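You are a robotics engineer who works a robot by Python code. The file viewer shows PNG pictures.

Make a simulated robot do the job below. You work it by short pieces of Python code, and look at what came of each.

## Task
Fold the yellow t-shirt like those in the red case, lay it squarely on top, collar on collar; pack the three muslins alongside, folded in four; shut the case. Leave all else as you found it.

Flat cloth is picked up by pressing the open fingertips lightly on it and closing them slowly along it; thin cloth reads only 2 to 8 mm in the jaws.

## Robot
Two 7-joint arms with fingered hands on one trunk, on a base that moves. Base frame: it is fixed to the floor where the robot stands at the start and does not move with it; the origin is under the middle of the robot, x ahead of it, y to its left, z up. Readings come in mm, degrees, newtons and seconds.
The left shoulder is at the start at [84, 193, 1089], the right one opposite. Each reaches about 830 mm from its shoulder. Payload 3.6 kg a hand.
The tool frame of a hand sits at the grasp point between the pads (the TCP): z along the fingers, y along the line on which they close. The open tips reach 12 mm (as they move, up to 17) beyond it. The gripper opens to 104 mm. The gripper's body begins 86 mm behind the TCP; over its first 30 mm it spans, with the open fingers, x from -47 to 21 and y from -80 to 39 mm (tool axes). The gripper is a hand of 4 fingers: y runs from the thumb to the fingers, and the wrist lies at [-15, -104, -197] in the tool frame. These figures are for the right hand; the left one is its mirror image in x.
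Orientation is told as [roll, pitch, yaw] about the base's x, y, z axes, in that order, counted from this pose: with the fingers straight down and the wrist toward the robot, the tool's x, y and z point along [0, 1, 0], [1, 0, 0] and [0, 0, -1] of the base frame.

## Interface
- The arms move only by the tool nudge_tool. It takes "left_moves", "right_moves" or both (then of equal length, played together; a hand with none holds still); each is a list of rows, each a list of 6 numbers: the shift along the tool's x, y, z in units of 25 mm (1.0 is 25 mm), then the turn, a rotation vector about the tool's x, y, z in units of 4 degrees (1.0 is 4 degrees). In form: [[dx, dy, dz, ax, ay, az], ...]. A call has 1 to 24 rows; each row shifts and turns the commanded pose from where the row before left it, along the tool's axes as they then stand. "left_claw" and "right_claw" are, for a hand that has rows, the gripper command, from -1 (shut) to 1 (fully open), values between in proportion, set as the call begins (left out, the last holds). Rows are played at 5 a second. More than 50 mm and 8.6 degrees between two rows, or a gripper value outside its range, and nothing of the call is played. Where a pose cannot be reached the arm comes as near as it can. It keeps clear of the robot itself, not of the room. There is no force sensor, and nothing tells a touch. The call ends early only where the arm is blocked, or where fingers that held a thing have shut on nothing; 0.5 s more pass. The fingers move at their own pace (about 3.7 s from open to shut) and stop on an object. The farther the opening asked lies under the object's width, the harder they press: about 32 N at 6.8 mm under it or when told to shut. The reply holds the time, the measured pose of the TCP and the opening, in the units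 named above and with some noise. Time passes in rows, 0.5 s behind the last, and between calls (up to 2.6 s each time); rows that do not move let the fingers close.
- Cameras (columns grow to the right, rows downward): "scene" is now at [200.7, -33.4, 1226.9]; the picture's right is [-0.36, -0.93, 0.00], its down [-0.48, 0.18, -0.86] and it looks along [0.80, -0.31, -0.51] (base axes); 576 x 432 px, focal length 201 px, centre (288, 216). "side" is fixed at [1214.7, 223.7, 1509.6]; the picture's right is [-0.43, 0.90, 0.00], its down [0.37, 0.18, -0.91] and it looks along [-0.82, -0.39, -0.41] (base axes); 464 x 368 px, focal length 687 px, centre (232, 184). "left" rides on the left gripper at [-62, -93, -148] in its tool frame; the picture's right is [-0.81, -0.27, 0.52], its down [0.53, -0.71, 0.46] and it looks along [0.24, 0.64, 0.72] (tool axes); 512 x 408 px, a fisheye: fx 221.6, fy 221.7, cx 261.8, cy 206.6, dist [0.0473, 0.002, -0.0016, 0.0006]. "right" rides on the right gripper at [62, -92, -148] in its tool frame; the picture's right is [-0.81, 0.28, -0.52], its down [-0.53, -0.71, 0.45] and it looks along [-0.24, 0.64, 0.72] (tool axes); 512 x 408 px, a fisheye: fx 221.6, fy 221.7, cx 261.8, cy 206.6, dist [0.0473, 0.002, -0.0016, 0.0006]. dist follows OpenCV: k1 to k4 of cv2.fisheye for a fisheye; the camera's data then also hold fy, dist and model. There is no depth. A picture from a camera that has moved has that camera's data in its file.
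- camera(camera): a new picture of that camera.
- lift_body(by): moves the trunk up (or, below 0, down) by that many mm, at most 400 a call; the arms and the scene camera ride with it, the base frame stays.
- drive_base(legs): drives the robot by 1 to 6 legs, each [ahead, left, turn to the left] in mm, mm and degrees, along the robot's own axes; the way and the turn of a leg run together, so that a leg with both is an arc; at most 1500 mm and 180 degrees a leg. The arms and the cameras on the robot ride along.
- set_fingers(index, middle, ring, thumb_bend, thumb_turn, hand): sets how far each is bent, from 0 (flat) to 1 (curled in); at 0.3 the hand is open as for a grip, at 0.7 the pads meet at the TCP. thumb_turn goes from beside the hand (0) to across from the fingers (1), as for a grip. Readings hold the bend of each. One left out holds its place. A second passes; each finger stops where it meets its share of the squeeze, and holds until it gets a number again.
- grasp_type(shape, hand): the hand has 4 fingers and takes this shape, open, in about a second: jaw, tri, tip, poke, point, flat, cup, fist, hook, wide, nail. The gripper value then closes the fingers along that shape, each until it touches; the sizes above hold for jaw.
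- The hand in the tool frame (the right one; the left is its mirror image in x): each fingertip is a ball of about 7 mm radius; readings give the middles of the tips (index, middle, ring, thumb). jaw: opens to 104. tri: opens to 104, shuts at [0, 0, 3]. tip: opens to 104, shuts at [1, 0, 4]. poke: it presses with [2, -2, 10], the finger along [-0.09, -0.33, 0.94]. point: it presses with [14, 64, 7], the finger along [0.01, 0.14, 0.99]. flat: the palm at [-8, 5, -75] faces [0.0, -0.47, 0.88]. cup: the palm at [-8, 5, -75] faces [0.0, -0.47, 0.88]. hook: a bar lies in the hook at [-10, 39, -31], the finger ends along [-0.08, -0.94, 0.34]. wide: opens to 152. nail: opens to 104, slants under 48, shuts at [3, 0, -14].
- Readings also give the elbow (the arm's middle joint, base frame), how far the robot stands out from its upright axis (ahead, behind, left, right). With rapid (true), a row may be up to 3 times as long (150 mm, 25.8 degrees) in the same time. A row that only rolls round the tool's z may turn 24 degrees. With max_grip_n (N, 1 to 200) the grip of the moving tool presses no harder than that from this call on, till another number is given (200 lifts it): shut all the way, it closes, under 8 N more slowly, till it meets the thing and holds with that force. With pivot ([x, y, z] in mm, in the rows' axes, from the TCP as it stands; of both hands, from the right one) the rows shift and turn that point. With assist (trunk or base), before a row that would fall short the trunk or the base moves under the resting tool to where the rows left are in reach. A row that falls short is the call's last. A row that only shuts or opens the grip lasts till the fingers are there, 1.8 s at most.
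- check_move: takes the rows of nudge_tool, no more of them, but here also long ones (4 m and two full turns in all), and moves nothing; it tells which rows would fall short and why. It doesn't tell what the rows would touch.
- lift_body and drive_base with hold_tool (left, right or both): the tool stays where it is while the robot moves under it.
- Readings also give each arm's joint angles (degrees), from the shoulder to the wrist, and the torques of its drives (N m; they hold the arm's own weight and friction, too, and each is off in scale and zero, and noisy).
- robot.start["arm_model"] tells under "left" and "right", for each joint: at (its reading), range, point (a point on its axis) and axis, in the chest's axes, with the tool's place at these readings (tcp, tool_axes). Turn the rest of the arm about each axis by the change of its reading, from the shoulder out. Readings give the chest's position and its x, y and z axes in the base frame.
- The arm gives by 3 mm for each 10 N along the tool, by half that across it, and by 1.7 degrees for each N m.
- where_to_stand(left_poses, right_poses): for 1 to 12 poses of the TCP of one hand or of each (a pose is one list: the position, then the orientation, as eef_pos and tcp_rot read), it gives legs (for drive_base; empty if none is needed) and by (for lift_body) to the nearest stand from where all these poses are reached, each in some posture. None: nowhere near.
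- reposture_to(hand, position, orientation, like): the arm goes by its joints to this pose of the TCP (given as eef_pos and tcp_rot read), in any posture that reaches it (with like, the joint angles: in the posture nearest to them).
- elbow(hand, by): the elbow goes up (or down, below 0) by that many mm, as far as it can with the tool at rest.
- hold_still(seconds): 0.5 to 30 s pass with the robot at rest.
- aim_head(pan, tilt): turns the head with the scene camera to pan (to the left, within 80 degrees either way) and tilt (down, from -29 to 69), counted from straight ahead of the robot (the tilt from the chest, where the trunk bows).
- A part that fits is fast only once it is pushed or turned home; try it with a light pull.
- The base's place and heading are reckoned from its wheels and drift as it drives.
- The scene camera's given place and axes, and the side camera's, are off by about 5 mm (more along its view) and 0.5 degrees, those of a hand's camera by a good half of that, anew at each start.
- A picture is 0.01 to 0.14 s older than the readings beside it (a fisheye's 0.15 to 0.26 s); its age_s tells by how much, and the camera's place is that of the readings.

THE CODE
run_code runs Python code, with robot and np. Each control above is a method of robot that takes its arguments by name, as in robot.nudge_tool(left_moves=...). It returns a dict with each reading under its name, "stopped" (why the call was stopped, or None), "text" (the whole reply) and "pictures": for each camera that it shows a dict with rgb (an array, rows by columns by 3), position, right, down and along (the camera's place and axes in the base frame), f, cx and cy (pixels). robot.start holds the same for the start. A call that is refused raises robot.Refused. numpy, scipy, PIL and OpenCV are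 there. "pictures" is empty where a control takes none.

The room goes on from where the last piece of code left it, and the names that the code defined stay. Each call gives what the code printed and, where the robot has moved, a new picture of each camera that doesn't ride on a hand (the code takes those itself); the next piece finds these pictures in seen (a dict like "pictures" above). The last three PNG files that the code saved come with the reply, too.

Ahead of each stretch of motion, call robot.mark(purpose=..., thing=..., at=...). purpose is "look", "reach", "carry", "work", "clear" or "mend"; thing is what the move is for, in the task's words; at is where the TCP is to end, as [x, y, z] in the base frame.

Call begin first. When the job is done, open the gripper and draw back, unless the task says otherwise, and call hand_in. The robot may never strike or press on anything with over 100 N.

Request:
begin()

```text
The code runs in /workdir/runs/start0.
clock: 0.0
left_eef_pos: [484.3, -21.4, 1204.6]
left_tcp_rot: [0.0, 0.1, 0.0]
left_opening: 103.6
left_shape: jaw
left_bend: [0.3, 0.3, 0.3, 0.3, 0.97]
left_fingertips: [[-5.8, 58.3, 2.5], [10.8, 59.2, 3.5], [27.9, 59.8, -0.3], [0.3, -58.6, 2.0]]
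left_joint angles: [158.2, 15.3, -74.1, 87.3, 87.3, -105.3, 71.4]
left_joint torques: [12.18, 1.15, 5.41, -2.62, -0.78, 0.34, 0.27]
left_elbow: [332.0, 248.0, 1272.0]
right_eef_pos: [345.0, -328.1, 1109.8]
right_tcp_rot: [0.0, 0.0, 0.1]
right_opening: 103.6
right_shape: jaw
right_bend: [0.3, 0.3, 0.3, 0.3, 0.97]
right_fingertips: [[5.2, 57.7, 2.5], [-11.1, 59.4, 3.9], [-27.8, 59.4, 0.7], [0.2, -58.4, 2.0]]
right_joint angles: [84.1, 103.8, -4.4, 129.8, -73.4, 88.8, -142.7]
right_joint torques: [2.51, 4.49, 5.37, -3.85, -0.51, -0.36, -0.07]
right_elbow: [46.0, -496.0, 1157.0]
trunk travel left (down, up): [-320.0, 217.0]
robot x, y, heading: [-1.8, -0.3, 0.2]
stands out: [560.0, 280.0, 320.0, 570.0]
chest position: [66.9, -0.0, 1099.9]
chest axes: [[0.8362, 0.0, -0.5484], [0.0, 1.0, 0.0], [0.5484, 0.0, 0.8362]]
head pan, tilt: [-21.0, 30.8]
at 0 s; pictures: scene, side
```

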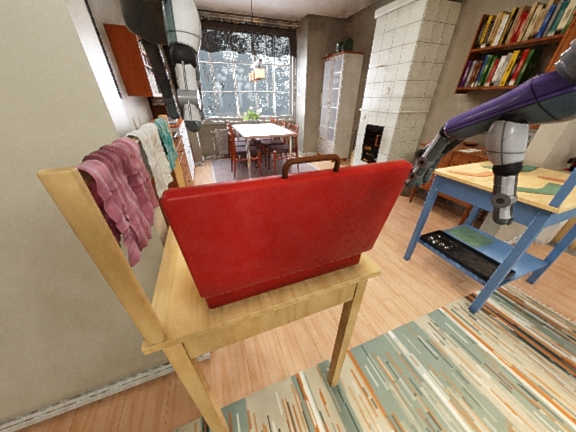

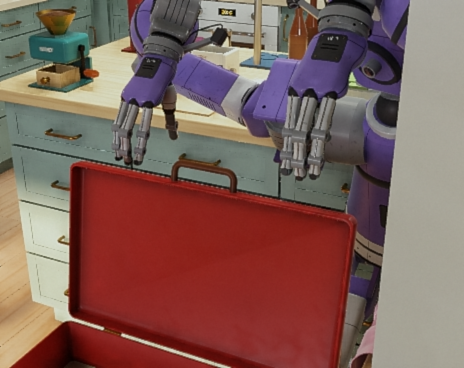

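```python
from PIL import Image
import json
print(robot.start.keys())
print(robot.start['arm_model'])
for k,v in robot.start['pictures'].items():
    print(k,{a:b for a,b in v.items() if a!='rgb'})
def save(p,name,s=2):
    im=Image.fromarray(p['rgb']); im=im.resize((im.width*s,im.height*s),Image.LANCZOS); im.save(name)
save(robot.start['pictures']['scene'],'s.png',3)
r=robot.camera(camera='left'); print(r.keys()); save(r['pictures']['left'],'l.png')
print({a:b for a,b in r['pictures']['left'].items() if a!='rgb'})
r=robot.camera(camera='right'); save(r['pictures']['right'],'r.png')
print([m for m in dir(robot) if not m.startswith('_')])
```

```text
dict_keys(['stopped', 'text', 'clock', 'left_eef_pos', 'left_tcp_rot', 'left_opening', 'left_shape', 'left_bend', 'left_fingertips', 'left_joint angles', 'left_joint torques', 'left_elbow', 'right_eef_pos', 'right_tcp_rot', 'right_opening', 'right_shape', 'right_bend', 'right_fingertips', 'right_joint angles', 'right_joint torques', 'right_elbow', 'trunk travel left (down, up)', 'robot x, y, heading', 'stands out', 'chest position', 'chest axes', 'head pan, tilt', 'pictures', 'arm_model'])
{'left': {'at': [158.22, 15.29, -74.07, 87.25, 87.28, -105.29, 71.38], 'range': [[-66.0, 170.0], [-23.0, 147.0], [-147.0, 147.0], [2.0, 144.0], [-164.0, 164.0], [-115.0, 115.0], [-172.0, 172.0]], 'point': [[20.0, 124.6, 0.0], [20.0, 192.6, 0.0], [53.5, 217.3, 83.8], [127.0, 247.8, 289.3], [124.4, 172.6, 349.9], [96.3, -6.4, 424.3], [148.0, -6.4, 405.7]], 'axis': [[0.0, -1.0, 0.0], [-0.9286, 0.0, 0.371], [-0.3579, -0.2636, -0.8958], [0.9198, -0.2648, -0.2896], [0.1435, 0.9139, -0.3798], [-0.3211, -0.32, -0.8913], [-0.9408, 0.0, 0.3389]], 'slides': [False, False, False, False, False, False, False], 'tcp': [291.7, -21.4, 316.4], 'tool_axes':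 [[-0.0002, 1.0, -0.0007], [0.8369, 0.0006, 0.5474], [0.5474, -0.0005, -0.8369]]}, 'right': {'at': [84.08, 103.83, -4.37, 129.77, -73.36, 88.8, -142.74], 'range': [[-66.0, 170.0], [-23.0, 147.0], [-147.0, 147.0], [2.0, 144.0], [-164.0, 164.0], [-115.0, 115.0], [-172.0, 172.0]], 'point': [[20.0, -124.6, 0.0], [20.0, -192.6, 0.0], [-2.3, -283.5, 2.3], [-49.1, -496.1, 36.4], [-24.6, -462.2, 123.6], [31.8, -343.3, 268.6], [83.5, -343.3, 250.0]], 'axis': [[0.0, -1.0, 0.0], [-0.1031, 0.0, -0.9947], [-0.2378, -0.971, 0.0246], [-0.9552, 0.2384, 0.1756], [0.2877, 0.6072, 0.7407], [-0.2064, 0.7945, -0.5711], [0.941, 0.0013, -0.3384]], 'slides': [False, False, False, False, False, False, False], 'tcp': [227.2, -328.1, 160.8], 'tool_axes': [[-0.0019, 1.0, -0.0017], [0.8366, 0.0025, 0.5479], [0.5479, -0.0003, -0.8366]]}}
scene {'position': array([ 200.7,  -33.4, 1226.9]), 'right': array([-0.3591, -0.9333,  0.    ]), 'down': array([-0.4775,  0.1837, -0.8592]), 'along': array([ 0.8019, -0.3086, -0.5116]), 'f': 200.7, 'cx': 288.0, 'cy': 216.0, 'age_s': 0.034}
right {'position': array([ 252.7, -265.9, 1258.5]), 'right': array([ 0.2772, -0.8099,  0.517 ]), 'down': array([-0.7129, -0.5341, -0.4544]), 'along': array([ 0.6441, -0.2426, -0.7254]), 'f': 221.6, 'cx': 261.8, 'cy': 206.6, 'fy': 221.7, 'dist': array([ 0.0473,  0.002 , -0.0016,  0.0006]), 'model': 'fisheye', 'age_s': 0.207}
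left {'position': array([ 391.7,  -83.3, 1353.4]), 'right': array([-0.2762, -0.8105, -0.5166]), 'down': array([-0.7141,  0.5329, -0.4541]), 'along': array([ 0.6433,  0.2434, -0.7259]), 'f': 221.6, 'cx': 261.8, 'cy': 206.6, 'fy': 221.7, 'dist': array([ 0.0473,  0.002 , -0.0016,  0.0006]), 'model': 'fisheye', 'age_s': 0.233}
side {'position': array([1214.7,  223.7, 1509.6]), 'right': array([-0.4305,  0.9026,  0.    ]), 'down': array([ 0.3731,  0.178 , -0.9106]), 'along': array([-0.8218, -0.392 , -0.4134]), 'f': 686.7, 'cx': 232.0, 'cy': 184.0, 'age_s': 0.044}
dict_keys(['stopped', 'text', 'taken', 'pictures'])
{'position': array([ 391.7,  -83.3, 1353.4]), 'right': array([-0.2762, -0.8105, -0.5166]), 'down': array([-0.7141,  0.5329, -0.4541]), 'along': array([ 0.6433,  0.2434, -0.7259]), 'f': 221.6, 'cx': 261.8, 'cy': 206.6, 'fy': 221.7, 'dist': array([ 0.0473,  0.002 , -0.0016,  0.0006]), 'model': 'fisheye', 'age_s': 0.233}
['Refused', 'start']
at 0 s; pictures: s.png, l.png, r.png
```

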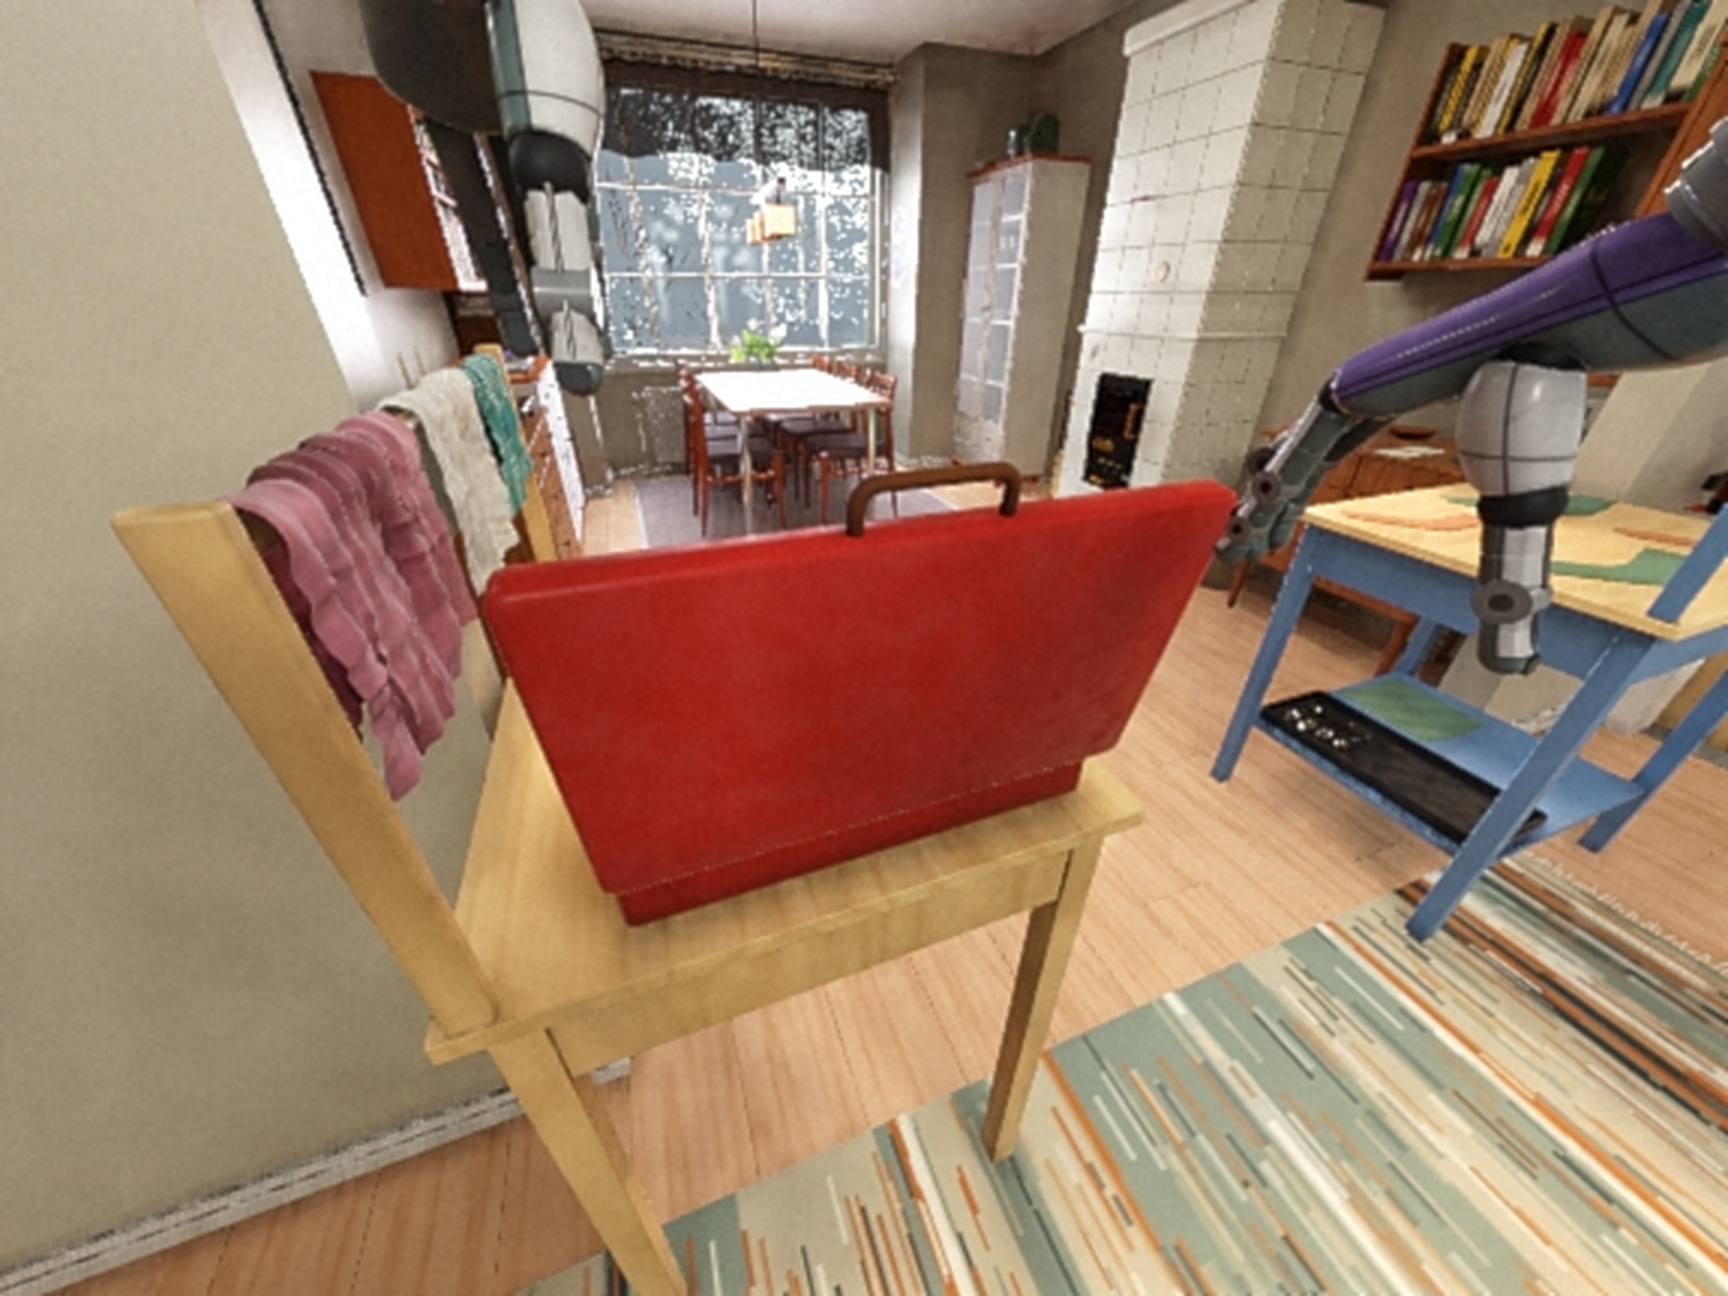

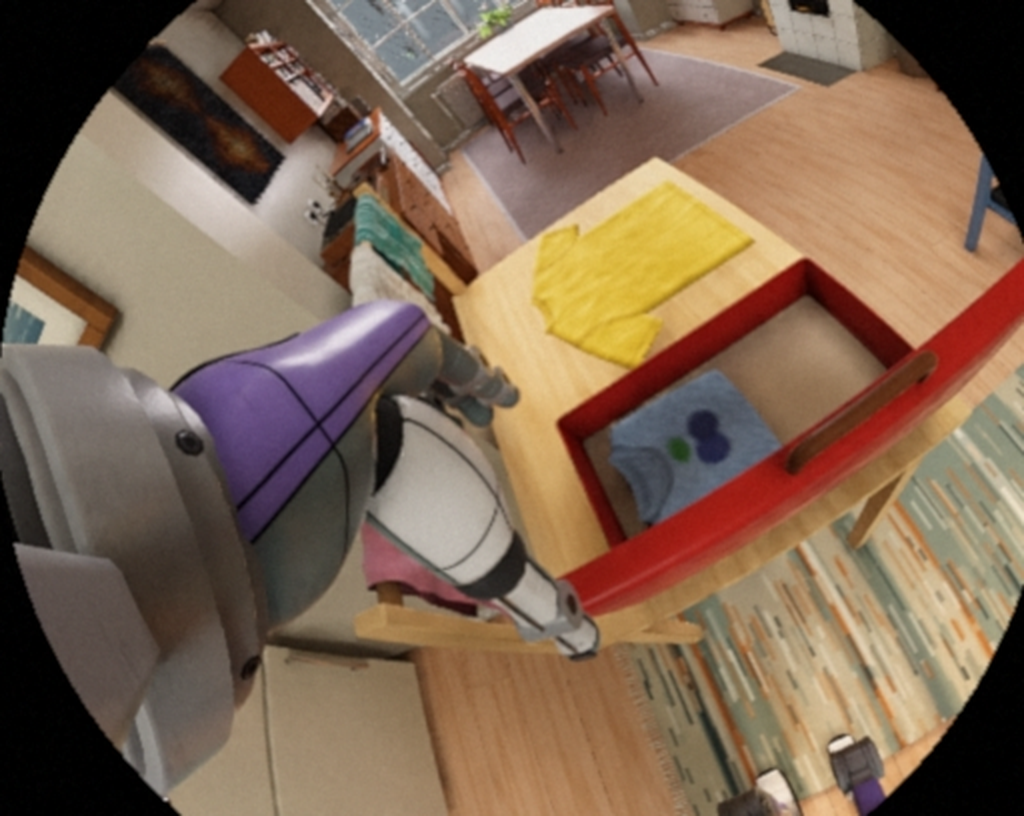

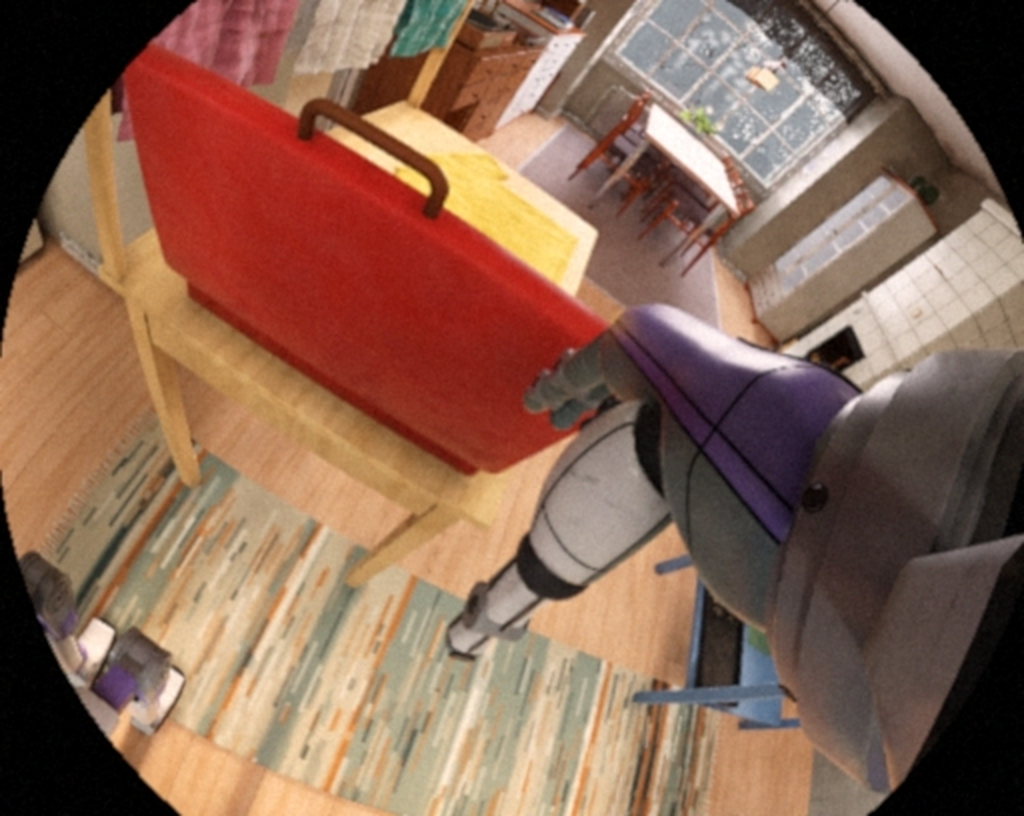

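```python
import cv2
from scipy.spatial.transform import Rotation as Rot
from PIL import ImageDraw
def ray(p,u,v):
    if p.get('model')=='fisheye':
        x=(u-p['cx'])/p['f']; y=(v-p['cy'])/p['fy']
        td=np.hypot(x,y); k=p['dist']; t=td
        for i in range(20):
            t=td/(1+k[0]*t**2+k[1]*t**4+k[2]*t**6+k[3]*t**8)
        s=np.sin(t)/max(td,1e-9)
        d=x*s*p['right']+y*s*p['down']+np.cos(t)*p['along']
    else:
        d=(u-p['cx'])/p['f']*p['right']+(v-p['cy'])/p['f']*p['down']+p['along']
    return d/np.linalg.norm(d)
def proj(p,P):
    P=np.asarray(P,float); d=P-p['position']
    x=d@p['right'];y=d@p['down'];z=d@p['along']
    if p.get('model')=='fisheye':
        r=np.hypot(x,y); t=np.arctan2(r,z);k=p['dist']
        td=t*(1+k[0]*t**2+k[1]*t**4+k[2]*t**6+k[3]*t**8)
        return np.stack([p['cx']+p['f']*td*x/np.maximum(r,1e-9),p['cy']+p['fy']*td*y/np.maximum(r,1e-9)],-1)
    zz=np.where(z>1,z,1e-3)
    return np.stack([p['cx']+p['f']*x/zz,p['cy']+p['f']*y/zz],-1)
def onz(p,u,v,z):
    d=ray(p,u,v); return p['position']+d*(z-p['position'][2])/d[2]
def tri(*obs):
    A=np.zeros((3,3));b=np.zeros(3)
    for p,u,v in obs:
        d=ray(p,u,v);M=np.eye(3)-np.outer(d,d);A+=M;b+=M@p['position']
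    X=np.linalg.solve(A,b)
    return X.round(1),[round(float(np.linalg.norm(proj(p,X)-[u,v])),1) for p,u,v in obs]
P0=robot.start['pictures']; S0=P0['scene'];L0=P0['left'];R0=P0['right'];D0=P0['side']
def h(p,u,v,s): return (p,(u+.5)/s-.5,(v+.5)/s-.5)
print('near right table corner',tri(h(S0,1143,815,3),h(R0,488,520,2)))
print('near left table corner',tri(h(S0,428,1048,3),h(R0,100,272,2)))
print('far right corner',tri(h(L0,657,157,2),h(R0,598,231,2)))
print('post top',tri(h(S0,115,520,3),h(L0,357,625,2)))
print('handle left',tri(h(S0,855,530,3),h(R0,305,135,2),h(L0,793,468,2),h(D0,233,191,1)))
print('handle right',tri(h(S0,1010,512,3),h(R0,431,213,2),h(L0,927,373,2),h(D0,175,180,1)))
print('leg',tri(h(S0,997,1157,3),h(R0,355,582,2)))
def ortho(p,z,x0,x1,y0,y1,res=1.0,rot=0):
    # image: up=+x, left=+y
    xs=np.arange(x1,x0,-res);ys=np.arange(y1,y0,-res)
    X,Y=np.meshgrid(xs,ys,indexing='ij')
    P=np.stack([X,Y,np.full_like(X,z,dtype=float)],-1)
    uv=proj(p,P).astype(np.float32)
    return cv2.remap(p['rgb'],uv[...,0],uv[...,1],cv2.INTER_CUBIC)
for n,(u,v) in dict(a=(1221,778),b=(1418,937),c=(1590,850)).items():
    print('blue leg',onz(*h(S0,u,v,3),0))
```

```text
near right table corner (array([ 486.1, -424.6,  801.7]), [0.4, 0.4])
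near left table corner (array([479. , 150.9, 808.2]), [5.0, 3.9])
far right corner (array([1314.9, -429.9,  802.9]), [1.1, 1.1])
post top (array([ 490.6,  142.3, 1157.4]), [1.7, 0.9])
handle left (array([ 463.9, -131.3, 1122.4]), [3.2, 4.1, 0.2, 1.1])
handle right (array([ 463.5, -221.6, 1122.3]), [3.0, 3.6, 3.5, 1.0])
leg (array([ 536.2, -415.6,  -88.2]), [1.3, 0.9])
blue leg [ 1060.04867261 -1481.42785077     0.        ]
blue leg [  524.76487752 -1466.88765459     0.        ]
blue leg [  523.54330395 -2140.26124042     0.        ]
at 0 s; pictures: none, as the robot has not moved
```

```python
def grid(img,x0,x1,y0,y1,res,step=100,name='o.png'):
    im=Image.fromarray(img); d=ImageDraw.Draw(im,'RGBA')
    for x in np.arange(np.ceil(x0/step)*step,x1,step):
        r=(x1-x)/res; d.line([(0,r),(im.width,r)],fill=(0,0,0,70)); d.text((2,r),str(int(x)),fill=(0,0,255,255))
    for y in np.arange(np.ceil(y0/step)*step,y1,step):
        c=(y1-y)/res; d.line([(c,0),(c,im.height)],fill=(0,0,0,70)); d.text((c+2,2),str(int(y)),fill=(0,0,255,255))
    im.save(name)
grid(ortho(L0,802,400,1400,-550,300,1),400,1400,-550,300,1)
grid(ortho(S0,0,-500,3000,-2500,800,3),-500,3000,-2500,800,3,step=250,name='f.png')
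grid(ortho(R0,0,-500,3000,-2500,800,3),-500,3000,-2500,800,3,step=250,name='f2.png')
```

```text
at 0 s; pictures: o.png, f.png, f2.png
```

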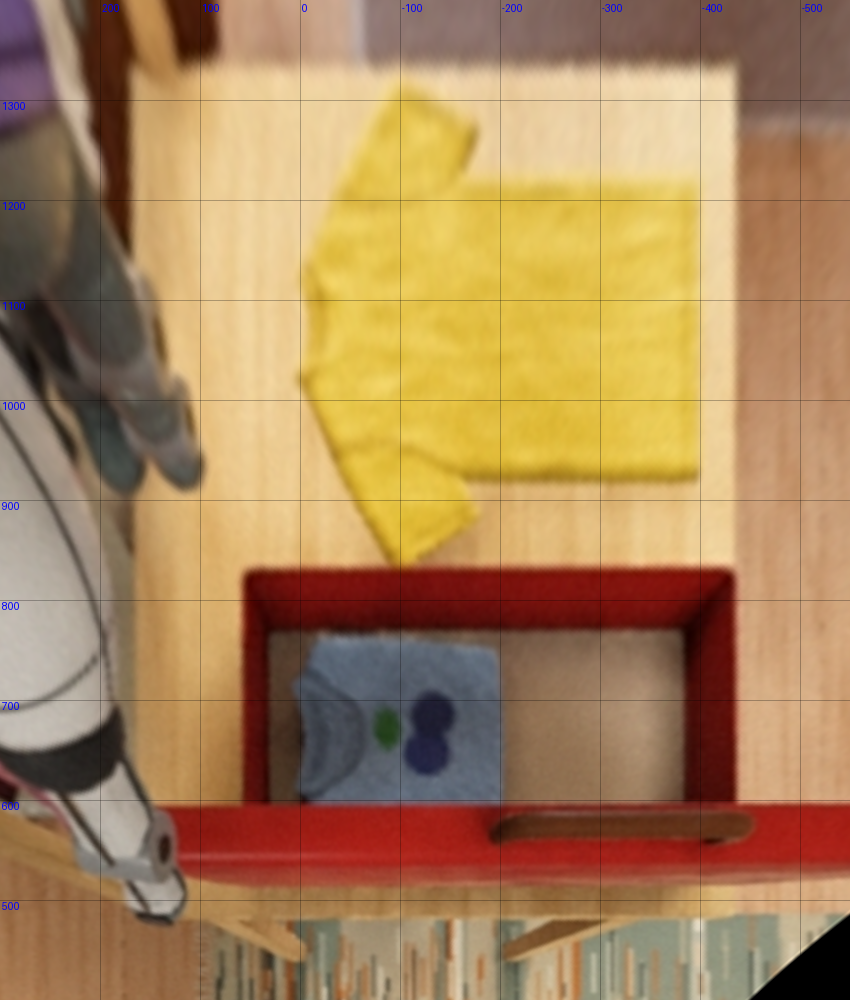

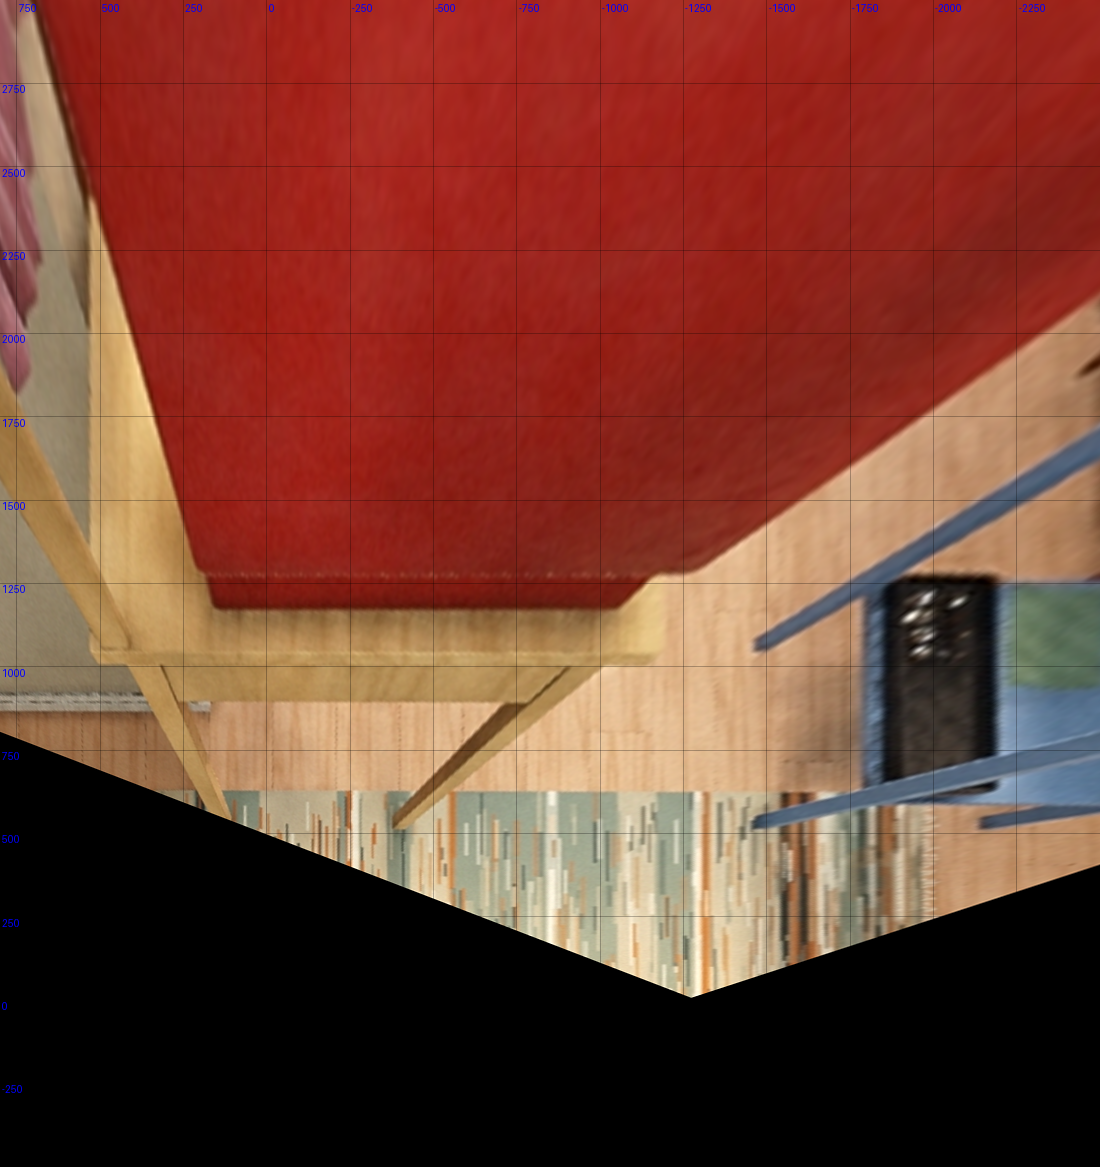

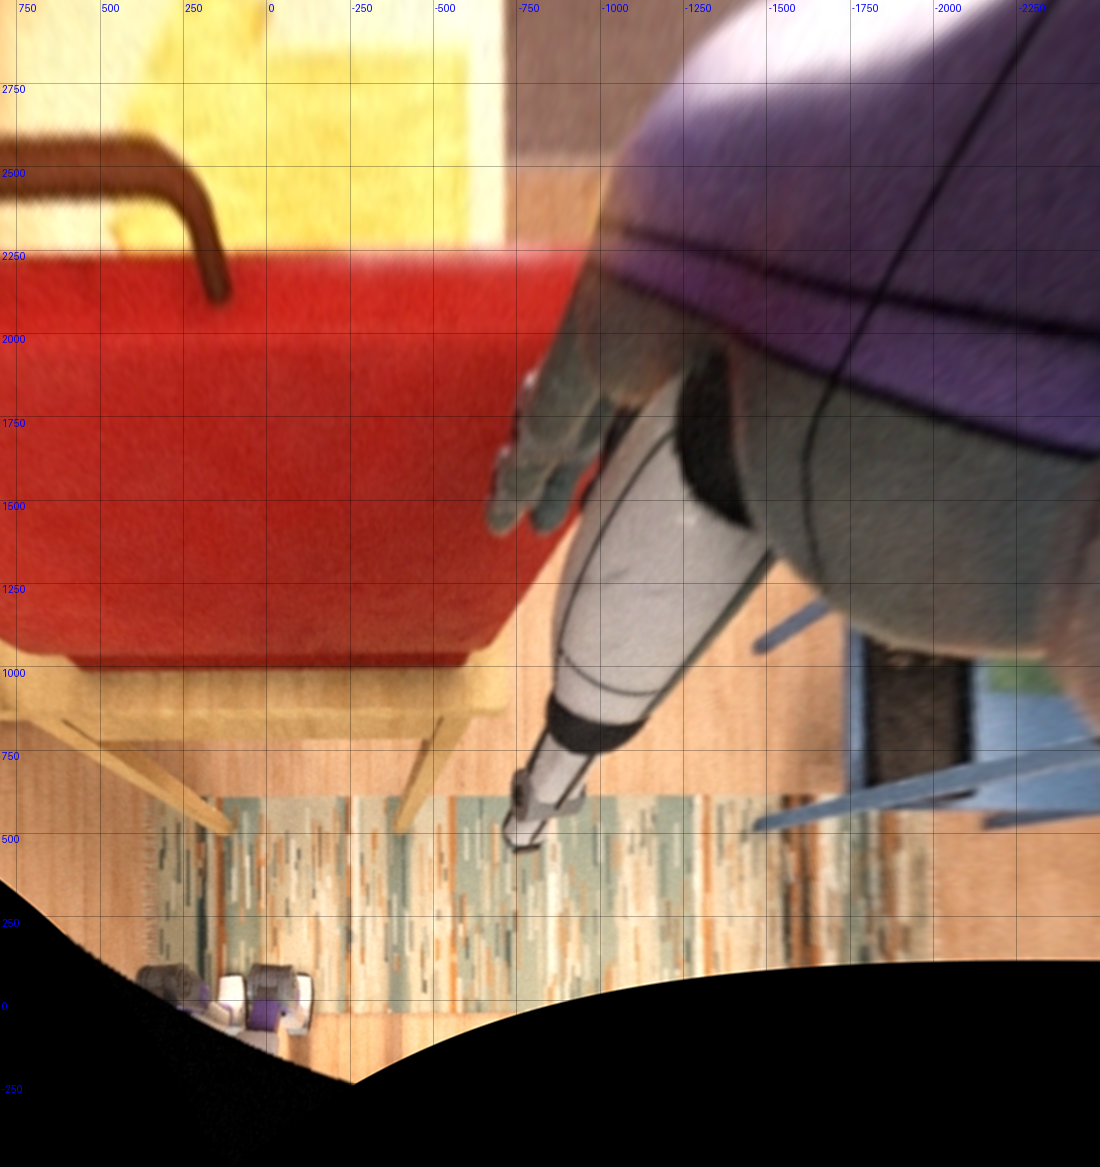

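```python
print('counter',onz(D0,0,88,900),onz(D0,130,108,900),onz(D0,250,122,900),onz(D0,33,300,0),onz(D0,68,318,0))
print('handle top',tri(h(S0,880,478,3),h(R0,322,104,2),h(L0,803,447,2),h(D0,230,174,1)))
print('lid corner R',tri(h(S0,1222,484,3),h(D0,73,163,1)))
print('lid corner L',tri(h(S0,495,575,3),h(D0,354,216,1),h(R0,148,48,2)))
save(D0,'d.png',3)
for legs in ([[1060,-150,1000,0,0,90]],):
    try:
        r=robot.where_to_stand(left_poses=[[900,-380,810,0,0,90],[900,-50,810,0,0,90],[650,-100,830,0,0,90]],right_poses=[[1220,-380,810,0,0,90],[1220,-50,810,0,0,90]]); print(r)
    except Exception as e: print(e)
```

```text
counter [ -337.57076985 -1314.31606461   900.        ] [-343.6146334  -840.53378765  900.        ] [-380.73345797 -483.87314693  900.        ] [ -472.67328603 -1435.67127608     0.        ] [ -435.59619584 -1239.25706931     0.        ]
handle top (array([ 461.1, -138.4, 1146.5]), [4.4, 4.0, 2.7, 1.3])
lid corner R (array([ 477.9, -385.2, 1121.4]), [0.6, 0.7])
lid corner L (array([ 468. ,   29.2, 1121.1]), [4.5, 4.3, 4.5])
{'stopped': None, 'text': 'legs: [[825.0, -600.0, 0.0], [0.0, 0.0, 90.0]]\nby: 100.0', 'legs': [[825.0, -600.0, 0.0], [0.0, 0.0, 90.0]], 'by': 100.0, 'pictures': {}}
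at 0 s; pictures: scene, side, d.png
```

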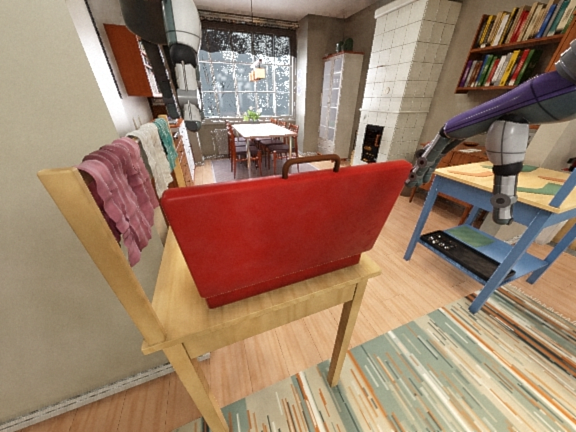

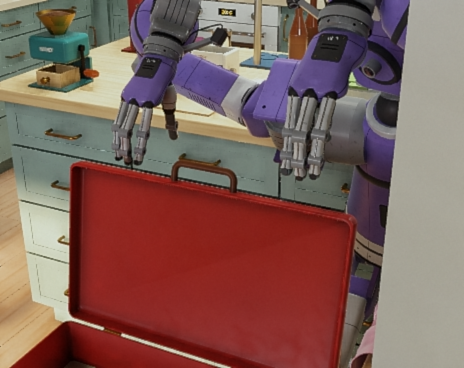

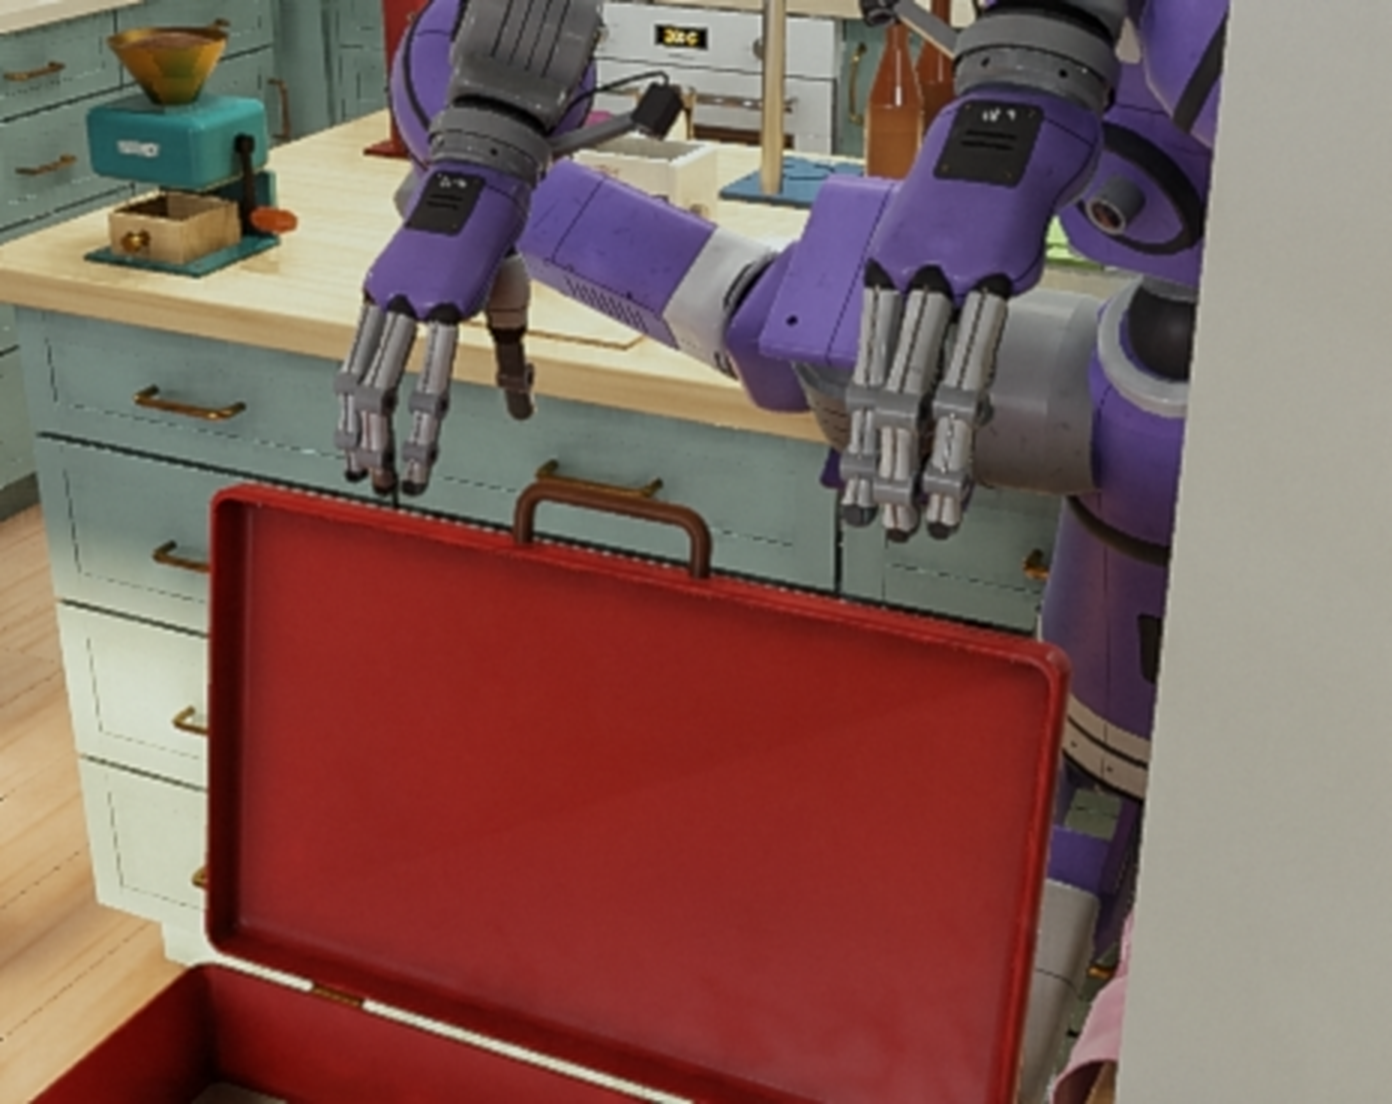

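```python
def show(r,keys=('stopped','clock','left_eef_pos','left_tcp_rot','left_opening','right_eef_pos','right_tcp_rot','right_opening','robot x, y, heading')):
    print({k:r.get(k) for k in keys})
robot.mark(purpose='reach',thing='yellow t-shirt',at=[1080,-370,1300])
r=robot.lift_body(by=100); print(r['text'])
```

```text
clock: 1.8
left_eef_pos: [484.9, -21.4, 1303.2]
left_tcp_rot: [0.0, 0.2, 0.1]
left_opening: 103.6
left_shape: jaw
left_bend: [0.3, 0.3, 0.3, 0.3, 0.97]
left_fingertips: [[-5.8, 58.3, 2.5], [10.8, 59.2, 3.5], [27.9, 59.8, -0.3], [0.3, -58.6, 2.0]]
left_joint angles: [140.7, 10.4, -60.1, 83.7, 73.1, -115.2, 66.2]
left_joint torques: [13.44, 0.39, 5.37, -1.53, -0.65, 0.28, 0.22]
left_elbow: [344.0, 224.0, 1329.0]
right_eef_pos: [345.7, -328.0, 1208.5]
right_tcp_rot: [0.0, 0.0, 0.2]
right_opening: 103.6
right_shape: jaw
right_bend: [0.3, 0.3, 0.3, 0.3, 0.97]
right_fingertips: [[5.2, 57.7, 2.5], [-11.1, 59.4, 3.9], [-27.8, 59.4, 0.7], [0.2, -58.4, 2.0]]
right_joint angles: [64.7, 99.5, 7.8, 127.7, -77.0, 91.2, -141.7]
right_joint torques: [3.91, 6.16, 5.9, -3.91, -0.39, -0.27, -0.11]
right_elbow: [55.0, -500.0, 1249.0]
trunk travel left (down, up): [-420.0, 117.0]
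robot x, y, heading: [-1.7, -0.3, 0.2]
stands out: [560.0, 260.0, 300.0, 570.0]
chest position: [48.3, -0.1, 1197.0]
chest axes: [[0.8952, 0.0, -0.4456], [0.0, 1.0, 0.0], [0.4456, 0.0, 0.8952]]
head pan, tilt: [-21.0, 30.8]
at 2 s; pictures: scene, side
```

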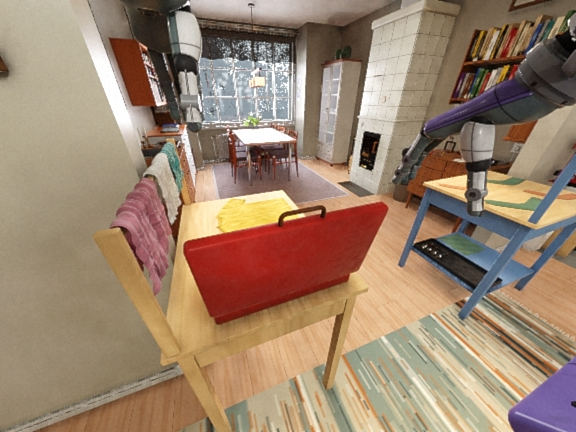

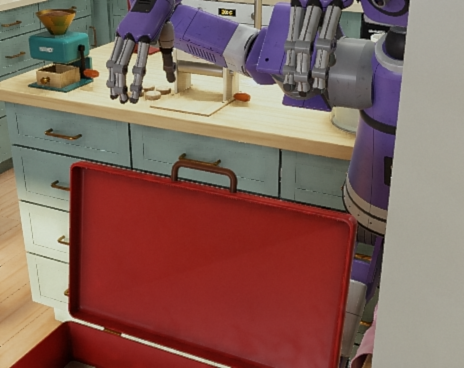

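```python
LA=robot.camera(camera='left')['pictures']['left']; RA=robot.camera(camera='right')['pictures']['right']; SA=seen['scene']
r=robot.drive_base(legs=[[60,-600,0],[0,-350,90],[0,-740,0]]); show(r)
if not r['stopped']:
    r=robot.aim_head(pan=0,tilt=45)
print(r['text'])
def cams():
    return [robot.camera(camera=c)['pictures'][c] for c in ('scene','left','right')]
S1,L1,R1=cams()
save(S1,'s.png',3);save(L1,'l.png');save(R1,'r.png')
```

```text
{'stopped': None, 'clock': 17.5, 'left_eef_pos': [1050.6, -371.2, 1304.7], 'left_tcp_rot': [0.0, 0.0, 87.2], 'left_opening': 103.6, 'right_eef_pos': [1349.9, -525.6, 1209.6], 'right_tcp_rot': [0.0, -0.1, 87.3], 'right_opening': 103.6, 'robot x, y, heading': [1006.6, -852.1, 87.1]}
clock: 18.8
left_eef_pos: [1050.4, -371.2, 1304.7]
left_tcp_rot: [0.0, 0.0, 87.2]
left_opening: 103.6
left_shape: jaw
left_bend: [0.3, 0.3, 0.3, 0.3, 0.97]
left_fingertips: [[-5.8, 58.3, 2.5], [10.8, 59.2, 3.5], [27.9, 59.8, -0.3], [0.3, -58.6, 2.0]]
left_joint angles: [140.9, 10.4, -60.1, 83.6, 73.1, -115.3, 66.2]
left_joint torques: [13.09, 0.83, 5.18, -1.16, -0.76, 0.36, 0.24]
left_elbow: [798.0, -499.0, 1330.0]
right_eef_pos: [1349.7, -525.6, 1209.6]
right_tcp_rot: [0.0, -0.1, 87.3]
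right_opening: 103.6
right_shape: jaw
right_bend: [0.3, 0.3, 0.3, 0.3, 0.97]
right_fingertips: [[5.2, 57.7, 2.5], [-11.1, 59.4, 3.9], [-27.8, 59.4, 0.7], [0.2, -58.4, 2.0]]
right_joint angles: [64.7, 99.6, 7.9, 127.7, -76.8, 91.2, -141.8]
right_joint torques: [3.47, 5.99, 5.56, -3.6, -0.52, -0.33, -0.07]
right_elbow: [1506.0, -825.0, 1250.0]
trunk travel left (down, up): [-420.0, 116.0]
robot x, y, heading: [1006.4, -852.1, 87.1]
stands out: [560.0, 260.0, 300.0, 570.0]
chest position: [1007.2, -805.8, 1197.0]
chest axes: [[0.045, 0.8941, -0.4456], [-0.9987, 0.0503, 0.0], [0.0224, 0.4451, 0.8952]]
head pan, tilt: [0.1, 45.1]
at 19 s; pictures: scene, side, s.png, l.png, r.png
```

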